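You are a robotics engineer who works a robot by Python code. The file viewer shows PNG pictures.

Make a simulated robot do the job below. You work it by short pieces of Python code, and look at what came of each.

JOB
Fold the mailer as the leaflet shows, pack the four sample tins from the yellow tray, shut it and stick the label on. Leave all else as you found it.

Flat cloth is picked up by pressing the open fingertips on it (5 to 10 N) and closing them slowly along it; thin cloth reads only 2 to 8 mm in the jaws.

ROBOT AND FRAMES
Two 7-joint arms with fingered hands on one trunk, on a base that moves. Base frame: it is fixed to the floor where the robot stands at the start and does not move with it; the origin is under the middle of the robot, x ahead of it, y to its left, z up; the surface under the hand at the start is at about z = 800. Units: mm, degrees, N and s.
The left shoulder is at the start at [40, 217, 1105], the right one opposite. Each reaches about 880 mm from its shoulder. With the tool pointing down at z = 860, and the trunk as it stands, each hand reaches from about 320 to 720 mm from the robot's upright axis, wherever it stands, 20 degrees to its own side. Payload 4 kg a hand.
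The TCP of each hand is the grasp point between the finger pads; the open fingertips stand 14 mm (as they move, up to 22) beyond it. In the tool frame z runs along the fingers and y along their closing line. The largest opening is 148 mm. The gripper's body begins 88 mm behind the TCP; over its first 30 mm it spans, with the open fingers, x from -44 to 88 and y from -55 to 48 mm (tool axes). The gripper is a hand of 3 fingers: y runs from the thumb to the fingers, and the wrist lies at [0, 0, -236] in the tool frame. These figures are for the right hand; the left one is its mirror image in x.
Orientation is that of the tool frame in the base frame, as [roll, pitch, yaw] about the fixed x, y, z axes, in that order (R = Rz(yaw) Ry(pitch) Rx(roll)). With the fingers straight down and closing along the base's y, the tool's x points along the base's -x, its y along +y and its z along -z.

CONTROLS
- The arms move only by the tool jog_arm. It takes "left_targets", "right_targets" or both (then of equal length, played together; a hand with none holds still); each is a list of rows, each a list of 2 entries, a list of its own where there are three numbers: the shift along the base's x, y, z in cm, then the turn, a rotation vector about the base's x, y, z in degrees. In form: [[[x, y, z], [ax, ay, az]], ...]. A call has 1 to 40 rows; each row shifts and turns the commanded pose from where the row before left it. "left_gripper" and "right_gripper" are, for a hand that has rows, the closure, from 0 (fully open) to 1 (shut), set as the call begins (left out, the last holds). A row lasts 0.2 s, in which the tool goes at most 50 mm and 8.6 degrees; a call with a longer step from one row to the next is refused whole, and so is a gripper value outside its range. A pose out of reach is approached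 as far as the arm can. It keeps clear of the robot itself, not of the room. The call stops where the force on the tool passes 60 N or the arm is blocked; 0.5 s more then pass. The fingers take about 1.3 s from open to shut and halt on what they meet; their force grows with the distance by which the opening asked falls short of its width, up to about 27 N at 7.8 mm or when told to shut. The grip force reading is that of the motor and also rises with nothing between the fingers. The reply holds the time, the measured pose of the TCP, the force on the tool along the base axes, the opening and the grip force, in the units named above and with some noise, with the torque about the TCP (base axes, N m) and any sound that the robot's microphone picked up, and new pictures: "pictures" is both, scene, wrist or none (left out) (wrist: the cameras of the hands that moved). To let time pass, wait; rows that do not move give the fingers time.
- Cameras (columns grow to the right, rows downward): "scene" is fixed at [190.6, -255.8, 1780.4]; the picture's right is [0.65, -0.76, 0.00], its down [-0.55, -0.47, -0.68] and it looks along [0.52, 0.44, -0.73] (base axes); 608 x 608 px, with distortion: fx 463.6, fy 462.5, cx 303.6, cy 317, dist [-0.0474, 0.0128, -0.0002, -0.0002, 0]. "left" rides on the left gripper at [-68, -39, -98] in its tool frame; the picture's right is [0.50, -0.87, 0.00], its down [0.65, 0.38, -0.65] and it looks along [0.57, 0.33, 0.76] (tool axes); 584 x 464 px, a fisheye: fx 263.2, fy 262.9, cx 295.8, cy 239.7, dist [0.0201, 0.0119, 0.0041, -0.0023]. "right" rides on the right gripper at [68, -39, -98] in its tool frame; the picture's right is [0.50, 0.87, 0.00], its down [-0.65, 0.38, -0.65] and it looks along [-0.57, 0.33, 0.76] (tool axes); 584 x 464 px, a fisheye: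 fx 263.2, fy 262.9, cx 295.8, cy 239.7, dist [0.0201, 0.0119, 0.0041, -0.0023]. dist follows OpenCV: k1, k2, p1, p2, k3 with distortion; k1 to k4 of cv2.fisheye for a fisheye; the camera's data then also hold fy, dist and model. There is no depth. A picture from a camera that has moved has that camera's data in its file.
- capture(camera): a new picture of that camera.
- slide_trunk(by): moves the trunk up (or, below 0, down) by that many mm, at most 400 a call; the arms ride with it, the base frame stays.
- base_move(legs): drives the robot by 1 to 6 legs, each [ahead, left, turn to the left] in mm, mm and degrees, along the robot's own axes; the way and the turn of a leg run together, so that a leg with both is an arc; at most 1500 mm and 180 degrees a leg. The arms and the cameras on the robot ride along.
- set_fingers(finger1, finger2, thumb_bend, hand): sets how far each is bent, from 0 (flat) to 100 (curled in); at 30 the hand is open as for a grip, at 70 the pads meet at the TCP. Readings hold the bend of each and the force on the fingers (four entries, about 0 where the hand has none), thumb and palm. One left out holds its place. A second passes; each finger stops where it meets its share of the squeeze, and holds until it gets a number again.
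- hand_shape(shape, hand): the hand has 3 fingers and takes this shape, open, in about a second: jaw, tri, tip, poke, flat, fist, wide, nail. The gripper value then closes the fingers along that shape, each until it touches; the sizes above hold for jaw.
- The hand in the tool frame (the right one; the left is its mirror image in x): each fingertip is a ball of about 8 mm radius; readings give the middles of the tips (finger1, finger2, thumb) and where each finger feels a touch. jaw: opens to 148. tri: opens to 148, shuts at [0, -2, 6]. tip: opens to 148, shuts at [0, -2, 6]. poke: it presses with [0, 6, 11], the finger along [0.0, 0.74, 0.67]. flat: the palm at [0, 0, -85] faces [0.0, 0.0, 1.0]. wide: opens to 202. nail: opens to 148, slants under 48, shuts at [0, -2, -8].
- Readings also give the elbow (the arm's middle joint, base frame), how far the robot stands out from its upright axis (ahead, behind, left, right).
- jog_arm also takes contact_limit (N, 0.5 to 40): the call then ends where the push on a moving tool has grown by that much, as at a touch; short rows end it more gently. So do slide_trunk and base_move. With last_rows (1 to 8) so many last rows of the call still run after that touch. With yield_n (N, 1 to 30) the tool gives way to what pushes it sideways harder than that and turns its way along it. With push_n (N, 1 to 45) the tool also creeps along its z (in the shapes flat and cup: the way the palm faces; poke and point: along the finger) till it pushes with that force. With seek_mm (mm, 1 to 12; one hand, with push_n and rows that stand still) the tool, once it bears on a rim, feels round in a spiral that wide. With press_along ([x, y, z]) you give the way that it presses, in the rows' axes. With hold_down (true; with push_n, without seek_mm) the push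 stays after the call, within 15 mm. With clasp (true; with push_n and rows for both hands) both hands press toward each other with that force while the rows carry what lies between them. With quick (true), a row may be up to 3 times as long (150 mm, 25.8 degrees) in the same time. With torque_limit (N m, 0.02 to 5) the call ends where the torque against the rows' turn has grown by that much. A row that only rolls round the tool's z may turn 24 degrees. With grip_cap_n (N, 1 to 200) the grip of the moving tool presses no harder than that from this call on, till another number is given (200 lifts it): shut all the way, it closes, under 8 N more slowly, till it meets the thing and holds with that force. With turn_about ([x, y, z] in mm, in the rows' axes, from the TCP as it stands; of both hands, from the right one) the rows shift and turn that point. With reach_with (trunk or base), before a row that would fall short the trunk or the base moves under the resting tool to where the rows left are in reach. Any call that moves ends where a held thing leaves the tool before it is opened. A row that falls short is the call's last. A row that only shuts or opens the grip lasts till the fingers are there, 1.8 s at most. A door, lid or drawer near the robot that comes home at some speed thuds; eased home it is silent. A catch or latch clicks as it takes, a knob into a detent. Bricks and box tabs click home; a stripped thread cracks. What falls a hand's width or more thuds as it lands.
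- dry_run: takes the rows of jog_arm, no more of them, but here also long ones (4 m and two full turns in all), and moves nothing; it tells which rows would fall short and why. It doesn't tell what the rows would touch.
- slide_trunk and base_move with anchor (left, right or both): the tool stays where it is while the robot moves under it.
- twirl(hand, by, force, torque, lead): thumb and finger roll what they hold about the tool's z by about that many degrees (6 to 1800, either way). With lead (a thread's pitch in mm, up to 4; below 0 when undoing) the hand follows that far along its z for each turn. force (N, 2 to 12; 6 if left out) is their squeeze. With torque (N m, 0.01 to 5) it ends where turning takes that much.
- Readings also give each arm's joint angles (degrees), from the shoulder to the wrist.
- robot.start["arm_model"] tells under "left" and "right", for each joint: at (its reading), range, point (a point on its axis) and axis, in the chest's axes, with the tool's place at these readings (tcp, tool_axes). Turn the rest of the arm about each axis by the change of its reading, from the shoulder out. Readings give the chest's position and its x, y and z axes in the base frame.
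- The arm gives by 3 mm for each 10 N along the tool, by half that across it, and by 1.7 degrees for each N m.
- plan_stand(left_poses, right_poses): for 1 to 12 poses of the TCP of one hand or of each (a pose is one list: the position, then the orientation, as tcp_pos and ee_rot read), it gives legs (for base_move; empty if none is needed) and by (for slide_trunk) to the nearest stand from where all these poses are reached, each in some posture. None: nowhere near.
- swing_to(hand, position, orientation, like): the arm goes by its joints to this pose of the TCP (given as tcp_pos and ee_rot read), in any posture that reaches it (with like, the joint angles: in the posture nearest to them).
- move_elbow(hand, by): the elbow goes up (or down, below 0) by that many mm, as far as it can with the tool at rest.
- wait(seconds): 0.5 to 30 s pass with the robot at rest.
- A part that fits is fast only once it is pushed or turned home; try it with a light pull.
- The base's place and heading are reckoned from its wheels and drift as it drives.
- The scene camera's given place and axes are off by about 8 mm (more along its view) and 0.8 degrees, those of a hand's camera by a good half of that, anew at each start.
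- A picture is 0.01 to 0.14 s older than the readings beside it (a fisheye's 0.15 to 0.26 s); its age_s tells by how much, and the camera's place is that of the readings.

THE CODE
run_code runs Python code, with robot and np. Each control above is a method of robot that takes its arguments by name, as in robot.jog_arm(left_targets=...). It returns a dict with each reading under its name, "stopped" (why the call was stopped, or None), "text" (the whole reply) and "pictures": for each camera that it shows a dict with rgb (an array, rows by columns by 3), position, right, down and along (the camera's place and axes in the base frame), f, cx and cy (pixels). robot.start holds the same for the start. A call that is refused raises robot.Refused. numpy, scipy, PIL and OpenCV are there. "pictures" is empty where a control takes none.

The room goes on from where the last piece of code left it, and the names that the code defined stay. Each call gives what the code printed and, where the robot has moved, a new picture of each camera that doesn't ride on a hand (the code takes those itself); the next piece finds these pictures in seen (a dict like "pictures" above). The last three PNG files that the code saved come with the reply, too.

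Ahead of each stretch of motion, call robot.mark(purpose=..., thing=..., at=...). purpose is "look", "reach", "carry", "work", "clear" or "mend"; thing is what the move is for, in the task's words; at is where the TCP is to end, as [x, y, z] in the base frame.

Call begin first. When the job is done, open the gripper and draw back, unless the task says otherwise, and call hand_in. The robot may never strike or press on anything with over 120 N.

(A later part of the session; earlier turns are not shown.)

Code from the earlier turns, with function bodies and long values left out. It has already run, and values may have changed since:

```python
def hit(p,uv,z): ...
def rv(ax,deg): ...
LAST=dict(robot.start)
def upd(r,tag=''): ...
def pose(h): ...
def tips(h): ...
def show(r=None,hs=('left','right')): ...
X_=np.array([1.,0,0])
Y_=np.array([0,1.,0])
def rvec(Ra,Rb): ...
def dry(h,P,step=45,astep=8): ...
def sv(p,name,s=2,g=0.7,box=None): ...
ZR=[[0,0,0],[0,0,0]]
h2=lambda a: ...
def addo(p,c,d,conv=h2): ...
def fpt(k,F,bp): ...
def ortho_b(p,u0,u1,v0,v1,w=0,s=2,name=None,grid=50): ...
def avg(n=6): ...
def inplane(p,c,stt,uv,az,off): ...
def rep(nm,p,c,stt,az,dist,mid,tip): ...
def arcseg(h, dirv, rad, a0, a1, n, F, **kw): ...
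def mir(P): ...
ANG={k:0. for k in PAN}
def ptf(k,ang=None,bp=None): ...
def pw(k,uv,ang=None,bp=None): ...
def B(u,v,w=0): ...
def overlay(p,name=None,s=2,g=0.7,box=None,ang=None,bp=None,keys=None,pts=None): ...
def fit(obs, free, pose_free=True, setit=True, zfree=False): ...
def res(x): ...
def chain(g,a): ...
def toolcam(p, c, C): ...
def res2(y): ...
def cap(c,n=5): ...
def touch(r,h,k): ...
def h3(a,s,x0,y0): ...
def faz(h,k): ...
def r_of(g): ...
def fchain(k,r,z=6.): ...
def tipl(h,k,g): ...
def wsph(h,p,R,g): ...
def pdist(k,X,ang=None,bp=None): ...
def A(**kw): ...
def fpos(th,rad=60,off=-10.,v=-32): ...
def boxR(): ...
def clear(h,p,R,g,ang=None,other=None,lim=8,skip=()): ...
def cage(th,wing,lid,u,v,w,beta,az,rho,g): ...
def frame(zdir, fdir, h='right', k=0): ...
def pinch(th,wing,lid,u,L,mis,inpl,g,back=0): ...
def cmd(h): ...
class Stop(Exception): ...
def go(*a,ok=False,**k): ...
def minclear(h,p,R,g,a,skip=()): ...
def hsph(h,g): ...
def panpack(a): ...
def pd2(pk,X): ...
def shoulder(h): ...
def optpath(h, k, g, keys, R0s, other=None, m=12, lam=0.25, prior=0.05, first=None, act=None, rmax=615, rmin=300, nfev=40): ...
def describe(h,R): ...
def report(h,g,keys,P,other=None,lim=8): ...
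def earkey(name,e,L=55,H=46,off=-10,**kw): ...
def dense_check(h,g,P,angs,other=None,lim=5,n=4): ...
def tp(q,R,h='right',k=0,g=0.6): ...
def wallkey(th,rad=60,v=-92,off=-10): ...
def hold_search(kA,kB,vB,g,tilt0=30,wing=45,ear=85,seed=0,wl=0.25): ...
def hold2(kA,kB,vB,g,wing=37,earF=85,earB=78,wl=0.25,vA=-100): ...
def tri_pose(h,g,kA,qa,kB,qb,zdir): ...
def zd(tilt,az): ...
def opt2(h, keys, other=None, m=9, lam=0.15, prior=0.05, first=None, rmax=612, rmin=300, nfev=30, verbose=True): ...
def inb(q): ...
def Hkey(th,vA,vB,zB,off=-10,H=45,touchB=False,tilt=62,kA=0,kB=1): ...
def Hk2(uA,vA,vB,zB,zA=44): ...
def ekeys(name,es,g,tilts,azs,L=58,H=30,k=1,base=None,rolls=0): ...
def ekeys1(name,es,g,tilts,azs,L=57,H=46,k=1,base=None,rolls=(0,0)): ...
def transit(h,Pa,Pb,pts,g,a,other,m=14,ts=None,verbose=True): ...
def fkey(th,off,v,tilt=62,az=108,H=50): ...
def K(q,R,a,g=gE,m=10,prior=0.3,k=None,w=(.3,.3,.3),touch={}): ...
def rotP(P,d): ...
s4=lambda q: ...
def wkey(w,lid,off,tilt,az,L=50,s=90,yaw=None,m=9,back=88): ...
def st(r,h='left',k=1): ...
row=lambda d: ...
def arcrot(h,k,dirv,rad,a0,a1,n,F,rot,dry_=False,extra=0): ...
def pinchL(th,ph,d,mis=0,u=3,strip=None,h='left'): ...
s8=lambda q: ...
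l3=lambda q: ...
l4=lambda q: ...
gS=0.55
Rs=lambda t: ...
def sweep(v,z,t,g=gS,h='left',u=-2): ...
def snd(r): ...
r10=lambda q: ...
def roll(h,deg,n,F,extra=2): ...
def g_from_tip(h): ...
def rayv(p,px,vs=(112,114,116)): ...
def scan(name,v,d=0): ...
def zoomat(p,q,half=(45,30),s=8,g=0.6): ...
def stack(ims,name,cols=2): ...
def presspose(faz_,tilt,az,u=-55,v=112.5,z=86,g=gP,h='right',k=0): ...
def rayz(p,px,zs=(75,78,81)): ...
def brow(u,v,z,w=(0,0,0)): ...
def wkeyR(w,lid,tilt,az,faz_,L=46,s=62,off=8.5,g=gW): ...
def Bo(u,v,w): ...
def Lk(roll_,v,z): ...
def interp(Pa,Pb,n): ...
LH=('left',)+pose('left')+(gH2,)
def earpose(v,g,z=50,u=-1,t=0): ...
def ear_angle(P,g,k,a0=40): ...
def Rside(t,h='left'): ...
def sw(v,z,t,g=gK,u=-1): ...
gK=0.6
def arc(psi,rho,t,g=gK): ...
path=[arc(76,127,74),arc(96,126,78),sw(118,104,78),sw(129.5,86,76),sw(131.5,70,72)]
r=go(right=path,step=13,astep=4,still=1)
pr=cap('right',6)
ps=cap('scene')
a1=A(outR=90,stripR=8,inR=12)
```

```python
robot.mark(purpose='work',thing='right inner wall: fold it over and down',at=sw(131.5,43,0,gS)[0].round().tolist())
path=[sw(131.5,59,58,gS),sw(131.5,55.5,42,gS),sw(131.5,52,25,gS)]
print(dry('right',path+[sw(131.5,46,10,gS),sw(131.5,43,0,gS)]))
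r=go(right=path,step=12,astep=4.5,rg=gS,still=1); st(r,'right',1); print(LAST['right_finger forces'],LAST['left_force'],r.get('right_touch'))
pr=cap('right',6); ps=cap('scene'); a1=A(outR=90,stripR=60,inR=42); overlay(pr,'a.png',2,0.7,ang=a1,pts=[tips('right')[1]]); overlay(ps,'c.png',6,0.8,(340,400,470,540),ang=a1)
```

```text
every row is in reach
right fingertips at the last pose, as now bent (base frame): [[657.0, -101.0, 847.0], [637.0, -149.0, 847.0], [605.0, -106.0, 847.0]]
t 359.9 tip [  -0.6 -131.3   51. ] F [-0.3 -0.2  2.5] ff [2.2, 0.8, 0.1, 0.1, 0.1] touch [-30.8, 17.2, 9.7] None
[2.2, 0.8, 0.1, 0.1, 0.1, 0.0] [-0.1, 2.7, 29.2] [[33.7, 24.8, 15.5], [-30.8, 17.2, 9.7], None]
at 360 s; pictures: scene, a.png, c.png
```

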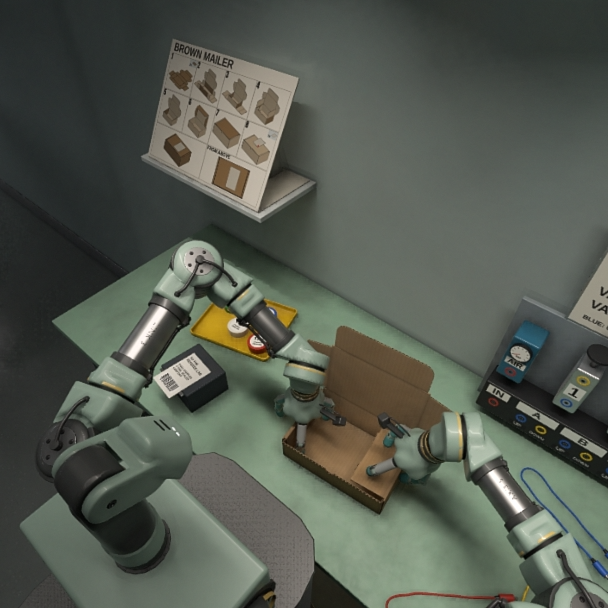

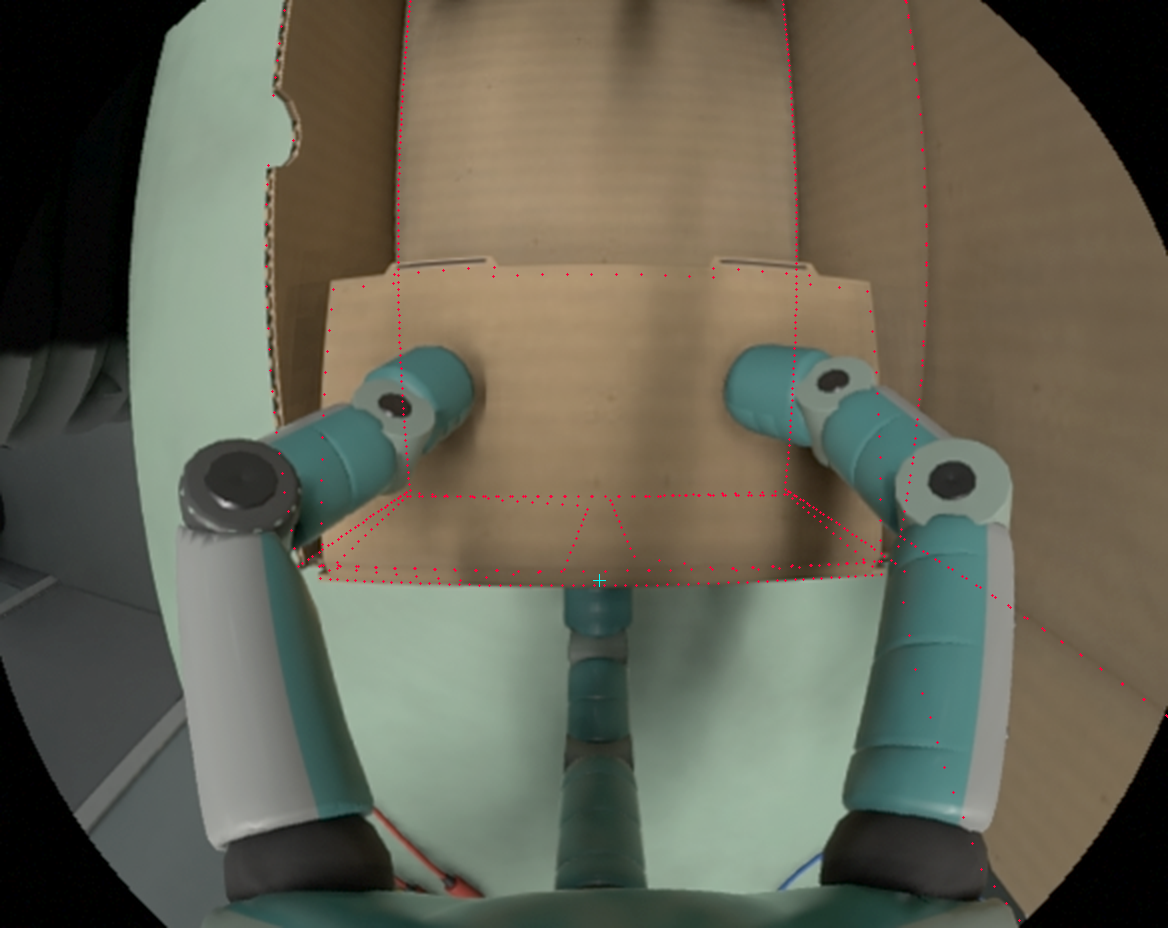

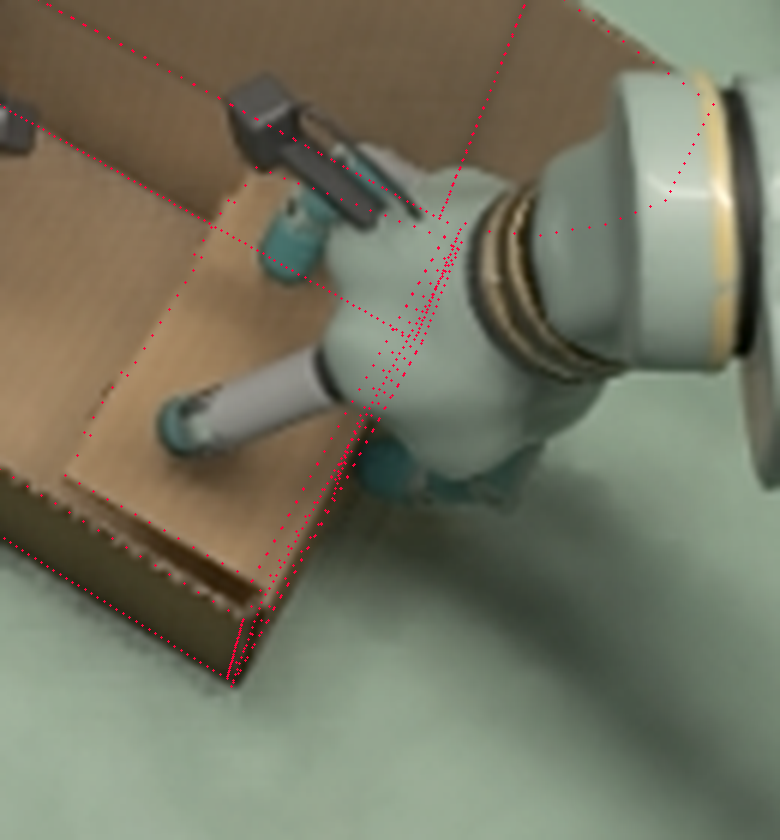

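```python
path=[sw(131.5,46,10,gS),sw(131.5,41,0,gS)]
r=go(right=path,step=12,astep=4.5); st(r,'right',1); snd(r); print(LAST['right_finger forces'])
R0=Rside(0,'right'); Pz=(B(-1,-113.5,27+6),R0)
r=go(right=[Pz],n=6,rg=1.0,grip_cap_n=7,still=3,ok=True); snd(r); show(r); print([inb(t).round(1).tolist() for t in tips('right')])
pr=cap('right',8); ps=cap('scene'); a1=A(outR=90,stripR=90,inR=90); overlay(pr,'a.png',2,0.7,ang=a1,keys=['inR','base','front','back']); overlay(ps,'c.png',6,0.8,(340,400,470,540),ang=a1)
```

```text
t 361.9 tip [  -1.3 -130.9   40.6] F [-0.7  0.5  2.3] ff [1.7, 0.6, 0.0, 0.0, 0.0] touch [-29.8, 17.3, 6.3] None
[1.7, 0.6, 0.0, 0.0, 0.0, 0.0]
stopped: None | clock 364.4
left p [612.7, 90.4, 817.5] rot [178.8, -1.5, 125.7] F [1.3, -2.3, 26.6] T [-1.05, 0.11, 0.31] w 104.6 gf 1.2 ff [11.4, 0.0, 0.1, 0.0, 14.5, 0.1]
   tips [[667.1, 65.4, 811.6], [606.3, 150.4, 812.5], [562.5, 54.6, 810.3]] q [108.6, 19.1, -125.5, 111.9, -102.2, 69.2, -78.0] bend [42.0, 42.0, 41.0]
right p [632.7, -137.4, 836.8] rot [-179.5, -0.3, 66.0] F [-6.0, 9.4, 5.8] T [0.12, 0.16, -0.08] w 26.6 gf 0.0 ff [2.8, 0.0, 0.1, 0.1, 8.7, 0.1]
   tips [[647.4, -123.1, 828.7], [637.4, -178.4, 829.9], [612.5, -128.3, 828.6]] q [94.7, 34.4, -102.7, 111.0, -117.9, 94.2, -108.4] bend [63.0, 52.0, 65.0]
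   > left_mean force: [1.69, -0.2, 28.07]
   > left_still pressing with: 30
   > left_touch: [[-57.4, 27.1, 13.9], -, [-4.0, -68.3, 13.4]]
   > right_mean force: [-4.02, 10.74, 5.78]
   > right_touch: [[14.4, 10.9, 12.9], -, [-4.0, -18.2, 10.3]]
   > right joints allow a turn about the tool's z of: [310.0, -70.0]
[[12.6, -96.2, 26.7], [-3.2, -150.1, 27.9], [-22.7, -97.6, 26.6]]
at 364 s; pictures: scene, a.png, c.png
```

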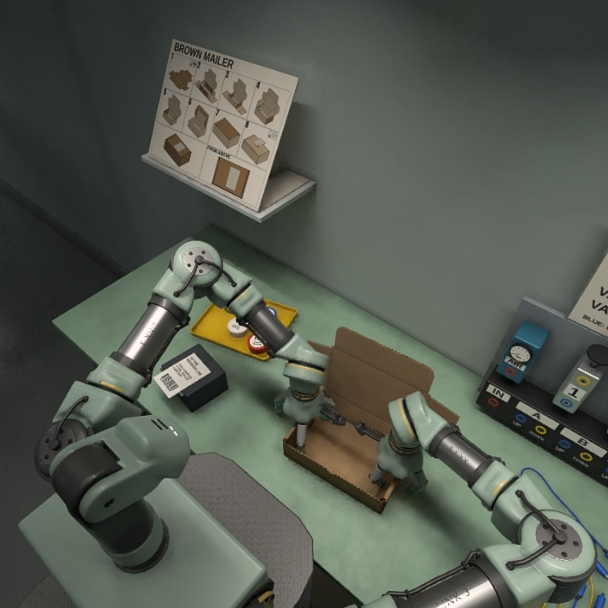

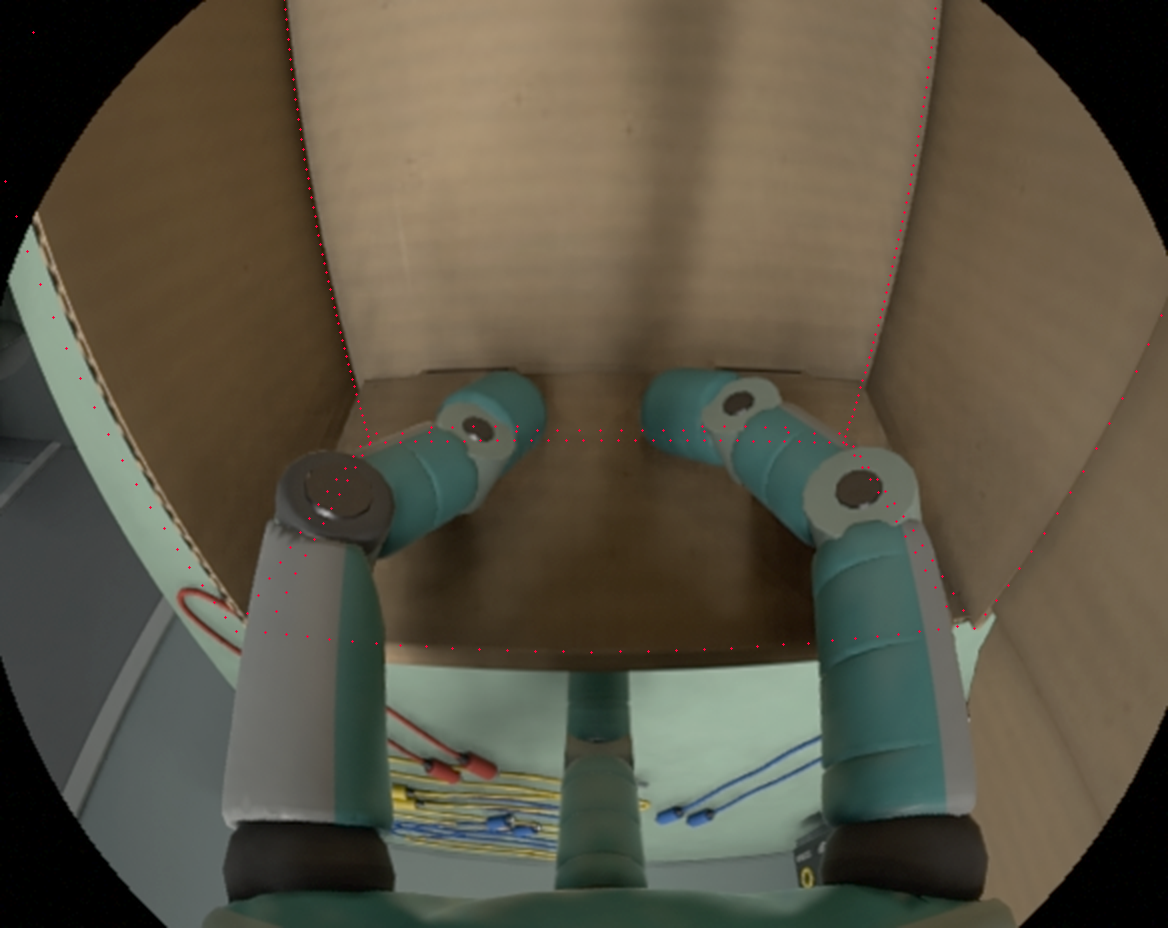

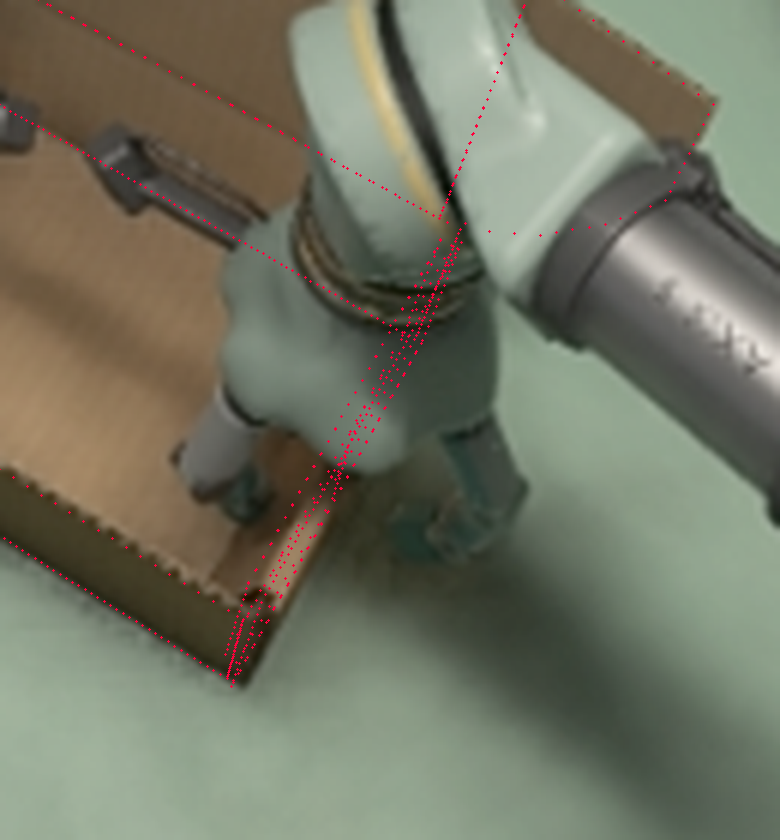

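```python
robot.mark(purpose='work',thing='right inner wall: press it out against the ears till the tabs click',at=Pz[0].round().tolist())
r=upd(robot.jog_arm(right_targets=[ZR]*5,right_gripper=1.0,grip_cap_n=22)); snd(r); show(r); print([inb(t).round(1).tolist() for t in tips('right')])
pr=cap('right',8); ps=cap('scene'); a1=A(outR=90,stripR=90,inR=90); overlay(pr,'a.png',2,0.7,ang=a1,keys=['inR','base','front','back']); overlay(ps,'c.png',6,0.8,(340,400,470,540),ang=a1)
```

```text
stopped: None | clock 366.1
left p [611.9, 89.5, 818.8] rot [178.8, -1.4, 125.7] F [1.9, -0.7, 29.3] T [-1.18, 0.15, 0.18] w 104.6 gf 0.7 ff [13.3, 0.0, 0.0, 0.0, 16.8, 0.0]
   tips [[666.3, 64.5, 812.9], [605.5, 149.5, 813.7], [560.2, 52.1, 811.9]] q [108.6, 19.2, -125.5, 112.1, -102.4, 69.0, -77.8] bend [42.0, 42.0, 41.0]
right p [633.6, -141.4, 832.8] rot [-179.7, -0.3, 66.2] F [-3.7, 4.7, 1.7] T [0.09, 0.03, -0.02] w 14.7 gf 21.9 ff [0.1, 9.8, 0.0, 0.0, 0.0, 0.0]
   tips [[635.6, -137.0, 829.0], [636.3, -161.6, 831.3], [626.4, -138.2, 829.1]] q [94.5, 34.6, -103.0, 111.1, -118.3, 94.0, -108.4] bend [72.0, 64.0, 68.0]
   > left_mean force: [1.53, -1.89, 29.96]
   > left_still pressing with: 30
   > left_touch: [[-56.3, 27.7, 13.4], -, [-3.5, -68.8, 13.1]]
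   > right_mean force: [-2.84, 9.47, 3.76]
   > right_touch: [-, [-14.5, 8.3, 1.4], -]
   > right joints allow a turn about the tool's z of: [310.0, -70.0]
[[-0.6, -108.8, 27.0], [-2.5, -133.3, 29.3], [-9.9, -108.9, 27.1]]
at 366 s; pictures: scene, a.png, c.png
```

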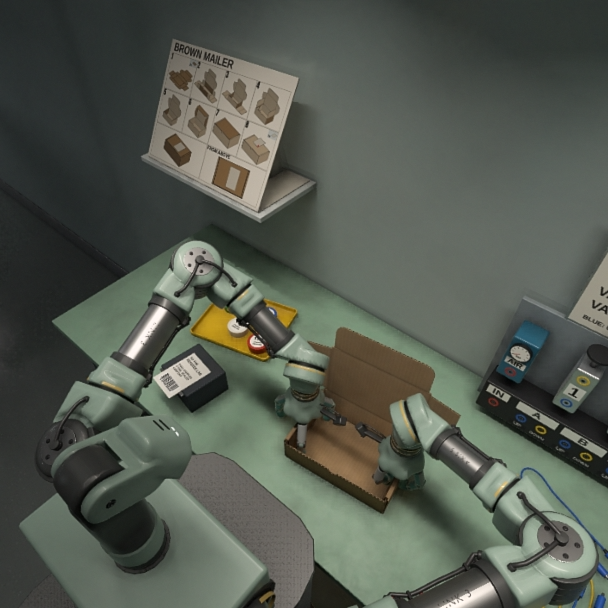

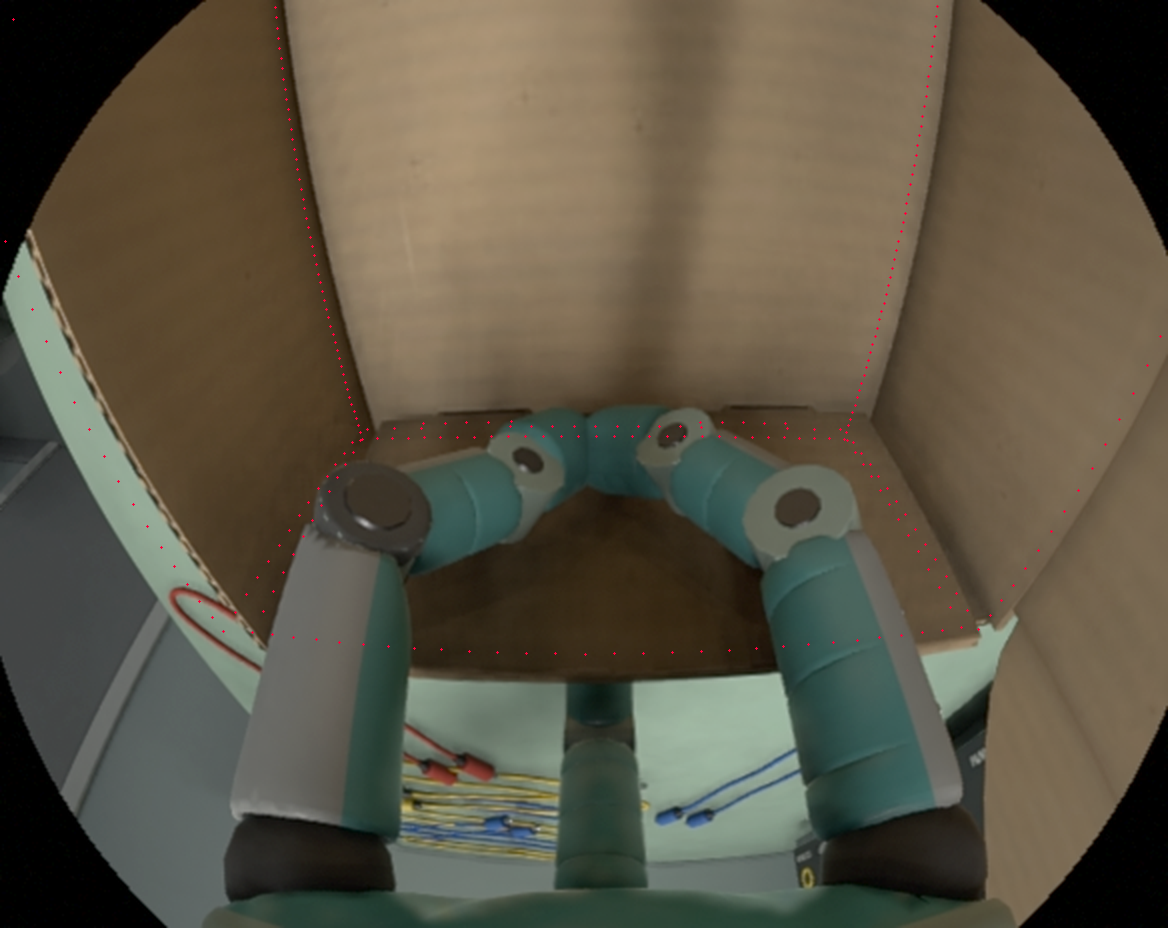

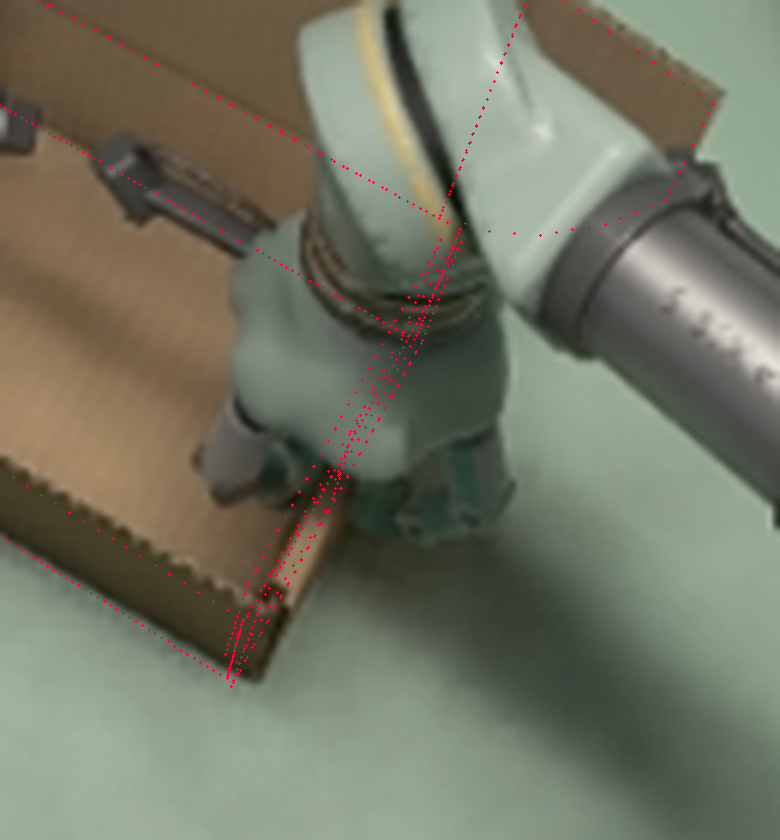

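```python
pl=cap('left',6)
sv(pr,'a.png',5,0.6,(170,190,450,235)); sv(ps,'b.png',4,0.8,(260,310,500,560)); overlay(pl,'c.png',2,0.7,keys=['inL','front','back','base'])
```

```text
at 366 s; pictures: a.png, b.png, c.png
```

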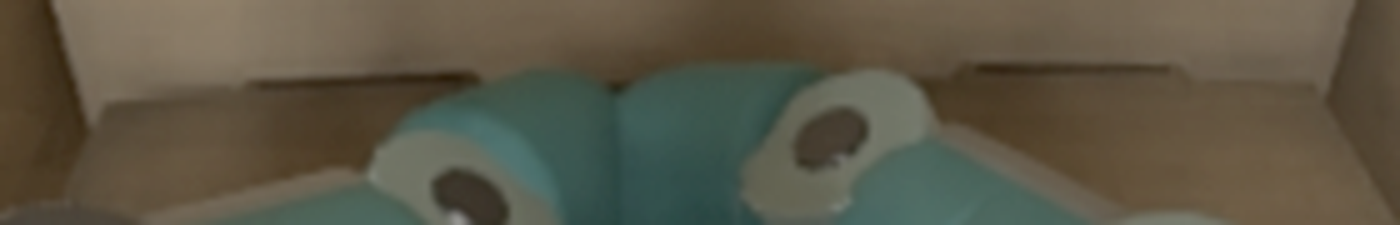

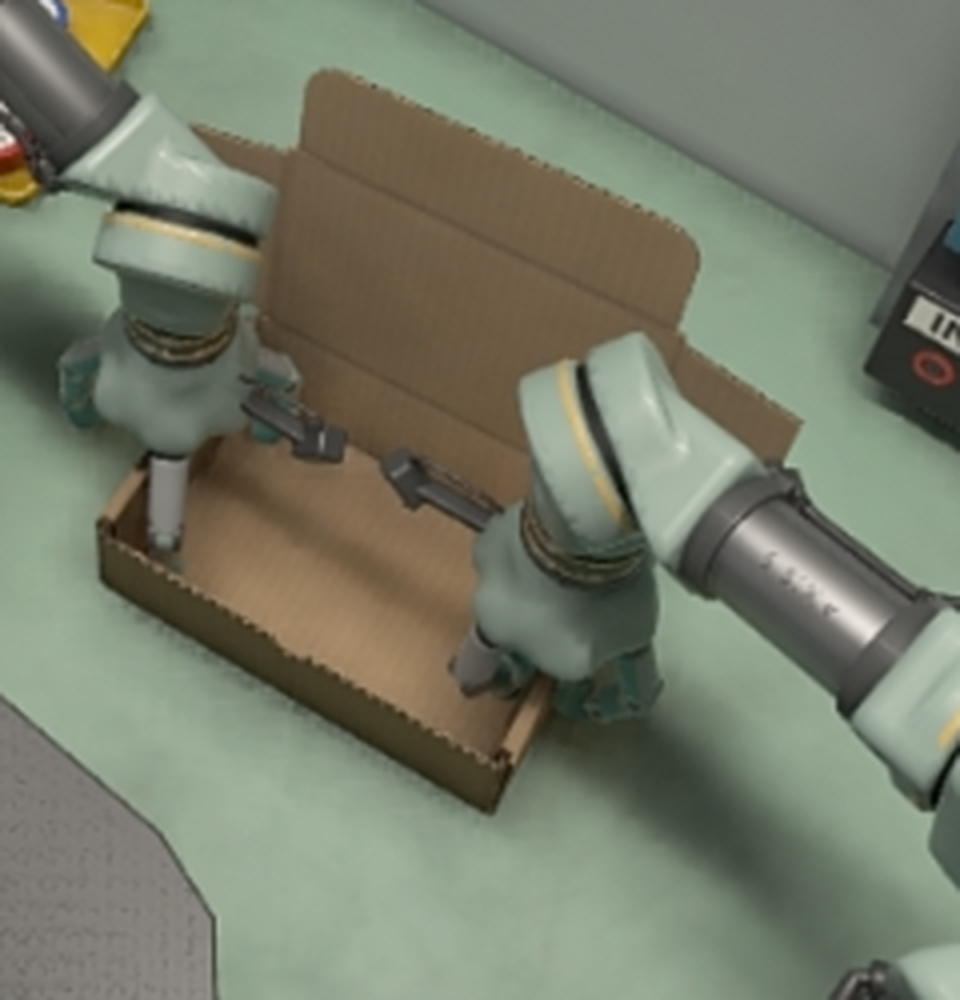

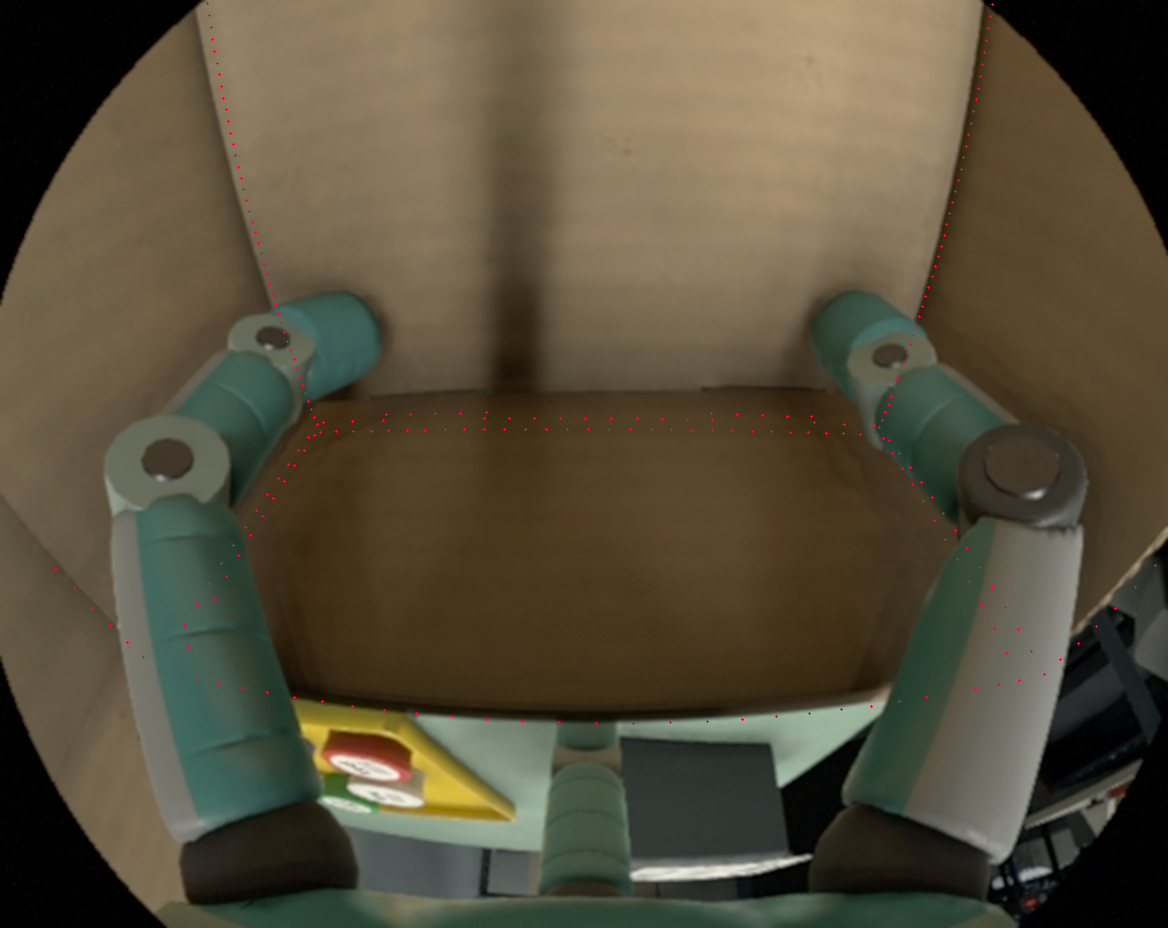

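```python
q4=lambda a:h3(a,4,260,310)
obs=[(ps,'base',(-77.5,-122),q4((493,813))),(ps,'base',(-77.5,122),q4((102,584))),(ps,'front',(-151,117.5),q4((107,532))),(ps,'front',(-151,-117.5),q4((497,778))),
(ps,'lid',(300,-109.5),q4((680,333))),(ps,'wingR',(272,-175),q4((802,423))),(pr,'back',(151,-117.5),h2((1000,627))),
(pr,'inR',(-70.2,-275),h2((382,421))),(pr,'inR',(70.2,-275),h2((866,414))),(pr,'inR',(73.5,-203),h2((975,636))),
(pl,'base',(27-1.5,111),h2((478,389))),(pl,'base',(-27+1.5,111),h2((702,386))),(pl,'base',(54.5,111),h2((372,396)))]
ANG.update(outR=90,stripR=100,inR=75)
fit(obs,['front','back','lid','outR','stripR','inR'])
print(inb(pw('inR',(0,-277.5,0))),inb(pw('inR',(0,-203,0))),[inb(t).round(1).tolist() for t in tips('right')])
print(inb(hit(pr,h3((1070,65),5,170,190),802)),inb(hit(pr,h3((350,78),5,170,190),802)))
```

```text
BP [629.22 -31.75   7.31 802.  ] {'front': np.float64(81.6), 'back': np.float64(83.8), 'lid': np.float64(3.9), 'outR': np.float64(88.3), 'stripR': np.float64(87.1), 'inR': np.float64(85.9)} res [0.4 1.1 3.3 1.9 1.  0.1 0.6 0.5 0.1 0.2 2.8 1.3 0.7]
[   0.   -104.59    3.33] [   0.   -115.77   76.98] [[-7.0, -105.2, 27.0], [-9.5, -129.7, 29.3], [-16.4, -105.2, 27.1]]
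[  40.72 -106.35    0.  ] [ -42.53 -106.74    0.  ]
at 366 s; pictures: none, as the robot has not moved
```

```python
r=upd(robot.jog_arm(right_targets=[brow(0.5,-1.5,0.3)]*2+[ZR]*3,right_gripper=1.0,grip_cap_n=200)); snd(r); show(r); print([inb(t).round(1).tolist() for t in tips('right')])
pr=cap('right',8); sv(pr,'a.png',5,0.6,(170,185,450,235)); overlay(pr,'b.png',2,0.7,keys=['inR','base','front','back'])
```

```text
stopped: None | clock 367.4
left p [611.8, 89.5, 818.8] rot [178.8, -1.4, 125.7] F [1.0, -1.3, 30.7] T [-1.16, 0.16, 0.17] w 104.8 gf 0.8 ff [13.3, 0.1, 0.1, 0.0, 16.9, 0.0]
   tips [[666.2, 64.5, 812.9], [605.4, 149.5, 813.7], [560.1, 52.1, 811.9]] q [108.6, 19.2, -125.5, 112.1, -102.4, 69.0, -77.8] bend [42.0, 42.0, 41.0]
right p [636.1, -145.0, 833.6] rot [-179.7, -0.2, 66.2] F [-2.8, 3.1, 0.6] T [0.11, 0.02, 0.01] w 7.2 gf 26.7 ff [0.1, 13.5, 0.0, 0.1, 0.1, 0.1]
   tips [[638.4, -142.4, 827.9], [637.6, -162.5, 832.8], [629.5, -142.3, 828.9]] q [94.6, 35.0, -103.2, 110.9, -118.3, 94.0, -109.0] bend [71.0, 67.0, 71.0]
   > left_mean force: [0.93, -0.84, 30.08]
   > left_still pressing with: 30
   > left_touch: [[-56.4, 28.2, 14.5], -, [-3.9, -68.7, 14.1]]
   > right_mean force: [-2.85, 3.27, 0.33]
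   > right_touch: [-, [-9.8, 5.5, 1.3], -]
   > right joints allow a turn about the tool's z of: [310.0, -70.0]
[[-4.9, -110.9, 25.9], [-8.3, -130.7, 30.8], [-13.8, -109.7, 26.9]]
at 367 s; pictures: scene, a.png, b.png
```

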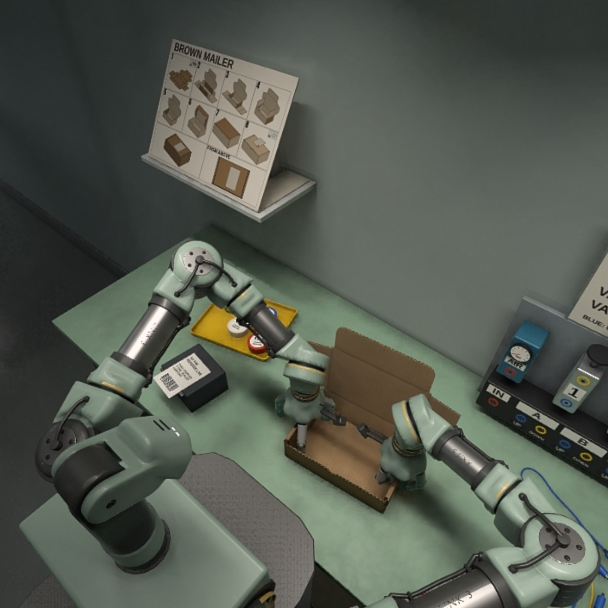

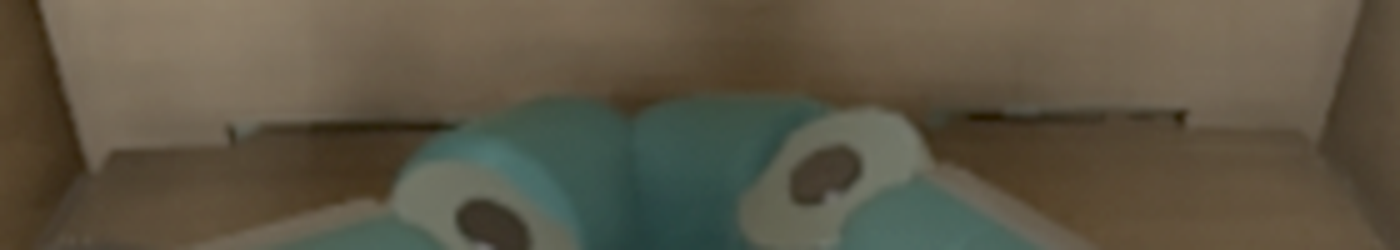

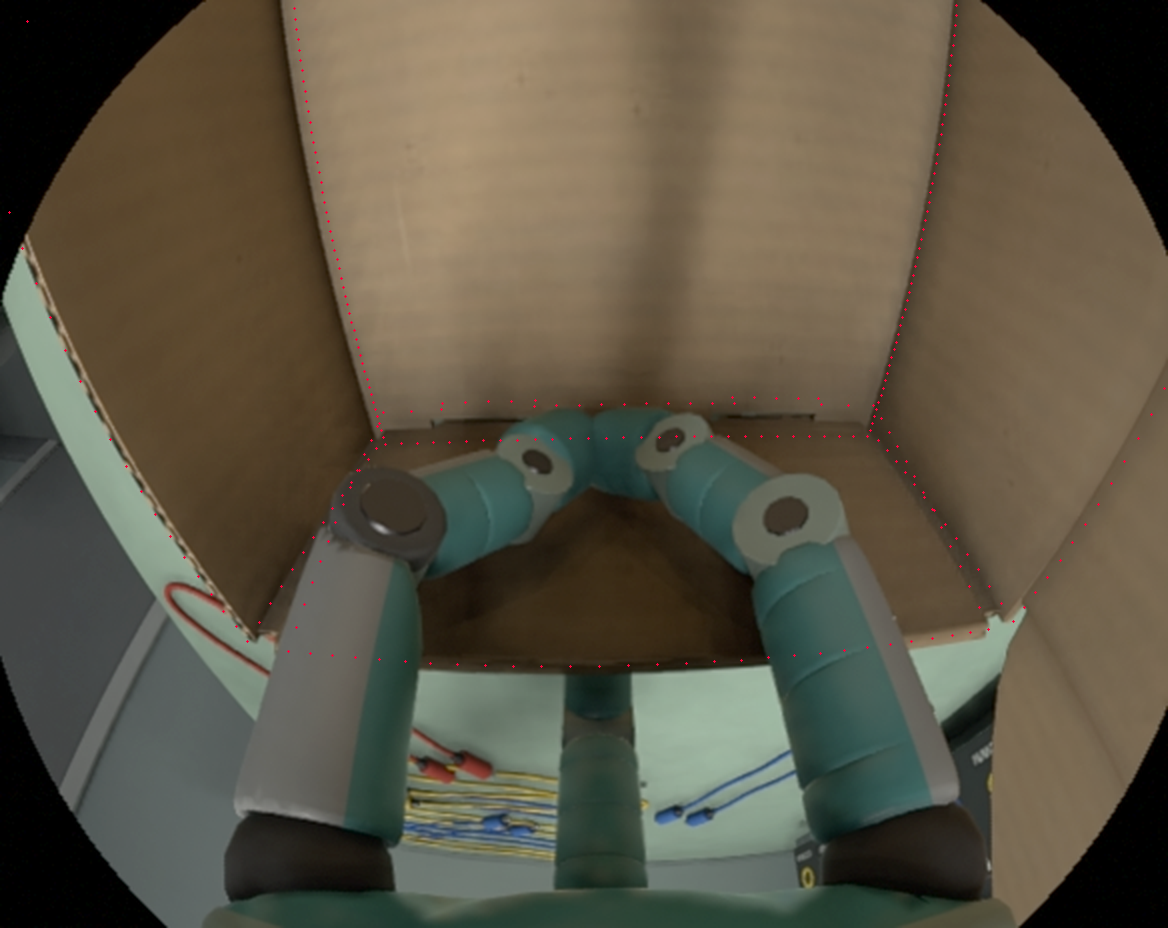

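```python
r=upd(robot.jog_arm(right_targets=[brow(0,0.5,-1.5)]*3+[ZR]*3,right_gripper=1.0,grip_cap_n=7)); snd(r); show(r); print([inb(t).round(1).tolist() for t in tips('right')])
pr=cap('right',8); sv(pr,'a.png',5,0.6,(170,185,450,235)); overlay(pr,'b.png',2,0.7,keys=['inR','base','front','back'])
```

```text
stopped: None | clock 368.7
left p [611.8, 89.5, 818.8] rot [178.8, -1.4, 125.6] F [1.6, -1.4, 30.3] T [-1.16, 0.18, 0.2] w 104.8 gf 1.1 ff [13.4, 0.1, 0.0, 0.1, 17.1, 0.1]
   tips [[666.2, 64.4, 812.9], [605.5, 149.5, 813.7], [560.1, 52.2, 811.9]] q [108.6, 19.2, -125.5, 112.1, -102.4, 69.0, -77.8] bend [42.0, 42.0, 41.0]
right p [635.7, -143.8, 831.2] rot [-179.8, -0.1, 66.2] F [-2.0, 3.7, 3.1] T [0.01, -0.01, 0.02] w 1.8 gf 7.5 ff [0.0, 1.3, 0.1, 0.0, 0.1, 0.1]
   tips [[639.6, -139.7, 822.6], [638.6, -163.5, 828.4], [629.3, -140.6, 823.7]] q [94.3, 34.7, -103.3, 110.7, -118.7, 93.8, -108.6] bend [70.0, 65.0, 70.0]
   > left_mean force: [0.99, -0.7, 30.57]
   > left_still pressing with: 30
   > left_touch: [[-55.8, 28.5, 13.9], -, [-4.6, -69.1, 12.7]]
   > right_mean force: [-1.7, 2.6, 3.65]
   > right_touch: [-, [-11.2, 5.4, 2.7], -]
   > right joints allow a turn about the tool's z of: [310.0, -70.0]
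[[-3.4, -108.4, 20.6], [-7.5, -131.9, 26.4], [-13.8, -108.0, 21.7]]
at 369 s; pictures: scene, a.png, b.png
```

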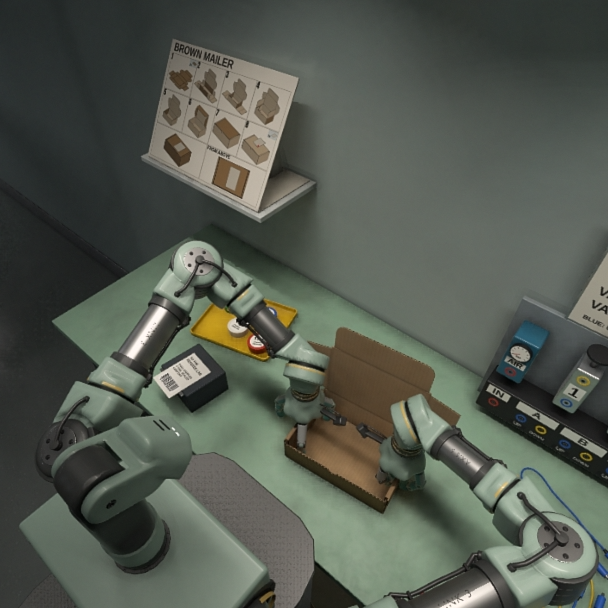

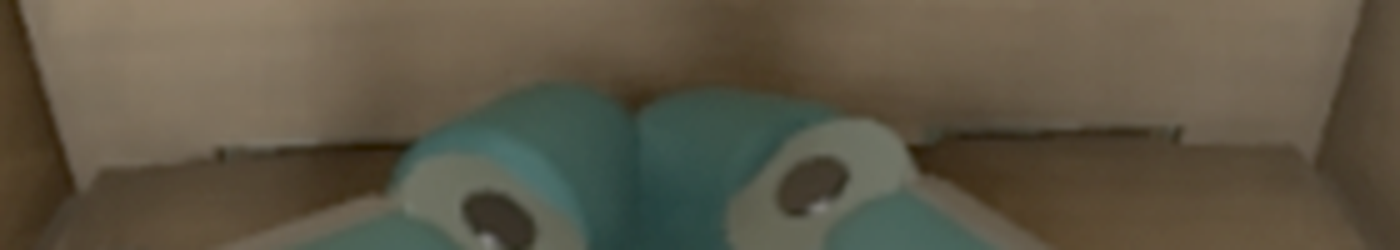

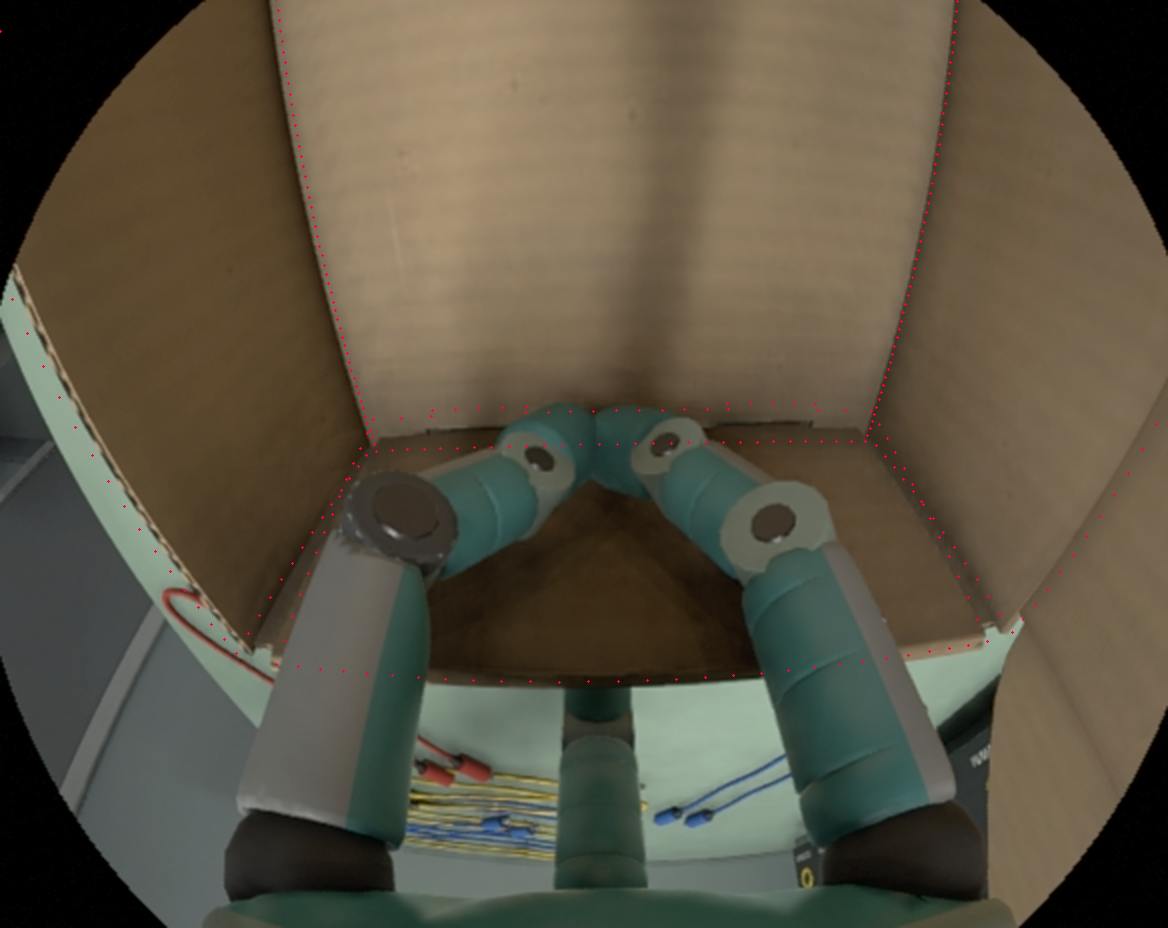

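```python
T=tips('right'); m=(T[1]+(T[0]+T[2])/2)/2; p,R=pose('right'); ml=R.T@(m-p); print(inb(m),ml)
uu=boxR()@X_; vv=boxR()@Y_
def palmpose(u,z,tau,psi,v=inb(m)[1]):
    Rn=rv(vv,-tau)@rv(uu,-psi)@Rside(0,'right'); return (B(u,v,z)-Rn@ml,Rn)
Pp=palmpose(22,26,31,6); print(describe('right',Pp[1]),inb(Pp[0]-236*Pp[1][:,2]))
ang=np.radians(np.arange(0,360,5)); ring=np.array([inb(Pp[0]+Pp[1]@np.array([44*np.cos(a),44*np.sin(a),-88])) for a in ang]); i=ring[:,2].argmin(); print(ring[i-4:i+5].round(1))
a1=A(outR=90,stripR=85,inR=95); print(clear('right',*Pp,(0.97,0.87,0.97),a1,LH,8))
path=[palmpose(10,25,10,2),Pp]; print(dry('right',path))
```

```text
[  -8.02 -120.07   23.8 ] [-7.05  4.03  5.37]
tilt 32 az 176 [-101.17  -86.76  231.06]
[[ -62.9 -109.8   83.3]
 [ -63.1 -106.    82.7]
 [ -63.1 -102.2   82.2]
 [ -62.7  -98.4   82. ]
 [ -62.1  -94.6   81.9]
 [ -61.2  -90.9   82. ]
 [ -60.   -87.3   82.2]
 [ -58.5  -83.7   82.7]
 [ -56.8  -80.4   83.3]]
['earBR/f1T 2', 'outR/f1T -0', 'inR/f0T -3', 'HAND cam/cam 23']
every row is in reach
right fingertips at the last pose, as now bent (base frame): [[670.0, -138.0, 825.0], [666.0, -160.0, 830.0], [661.0, -138.0, 821.0]]
at 369 s; pictures: scene
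```

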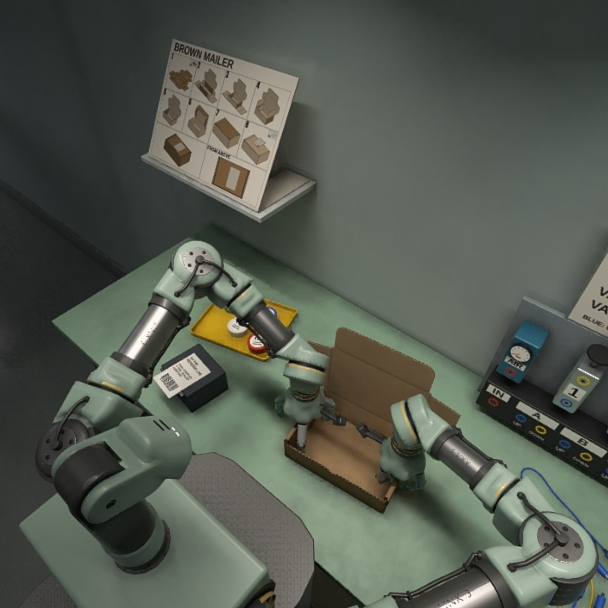

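```python
Pp=palmpose(23,26,31,2); path=[palmpose(10,25,10,1),Pp]
robot.mark(purpose='work',thing='right inner wall: press its top down with the palm till the tabs click',at=Pp[0].round().tolist())
r=go(right=path,step=9,astep=5,still=1,ok=True); snd(r); show(r); print([inb(t).round(1).tolist() for t in tips('right')])
pr=cap('right',8); sv(pr,'b.png',2,0.7)
```

```text
stopped: None | clock 370.7
left p [611.8, 89.4, 818.8] rot [178.8, -1.5, 125.6] F [1.5, 0.6, 30.0] T [-1.14, 0.18, 0.18] w 104.8 gf 0.1 ff [13.2, 0.0, 0.0, 0.1, 17.2, 0.0]
   tips [[666.2, 64.3, 812.9], [605.5, 149.4, 813.8], [560.1, 52.1, 811.9]] q [108.6, 19.2, -125.5, 112.1, -102.4, 69.0, -77.8] bend [42.0, 42.0, 41.0]
right p [662.7, -139.2, 830.4] rot [152.2, -13.1, 70.3] F [-3.0, 3.0, -0.2] T [0.04, 0.04, 0.03] w 1.7 gf 6.6 ff [0.0, 1.0, 0.0, 0.1, 0.1, 0.0]
   tips [[670.4, -134.9, 825.1], [666.3, -160.0, 828.5], [660.9, -135.9, 820.8]] q [93.0, 37.1, -109.8, 130.0, -158.9, 92.1, -82.8] bend [71.0, 64.0, 70.0]
   > left_still pressing with: 30
   > left_touch: [[-55.8, 28.3, 14.3], -, [-4.0, -69.0, 13.4]]
   > right_touch: [-, [-11.6, 6.2, 2.5], -]
   > right joints allow a turn about the tool's z of: [260.0, -130.0]
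[[27.7, -107.5, 23.1], [20.5, -131.9, 26.5], [18.2, -107.3, 18.8]]
at 371 s; pictures: scene, b.png
```

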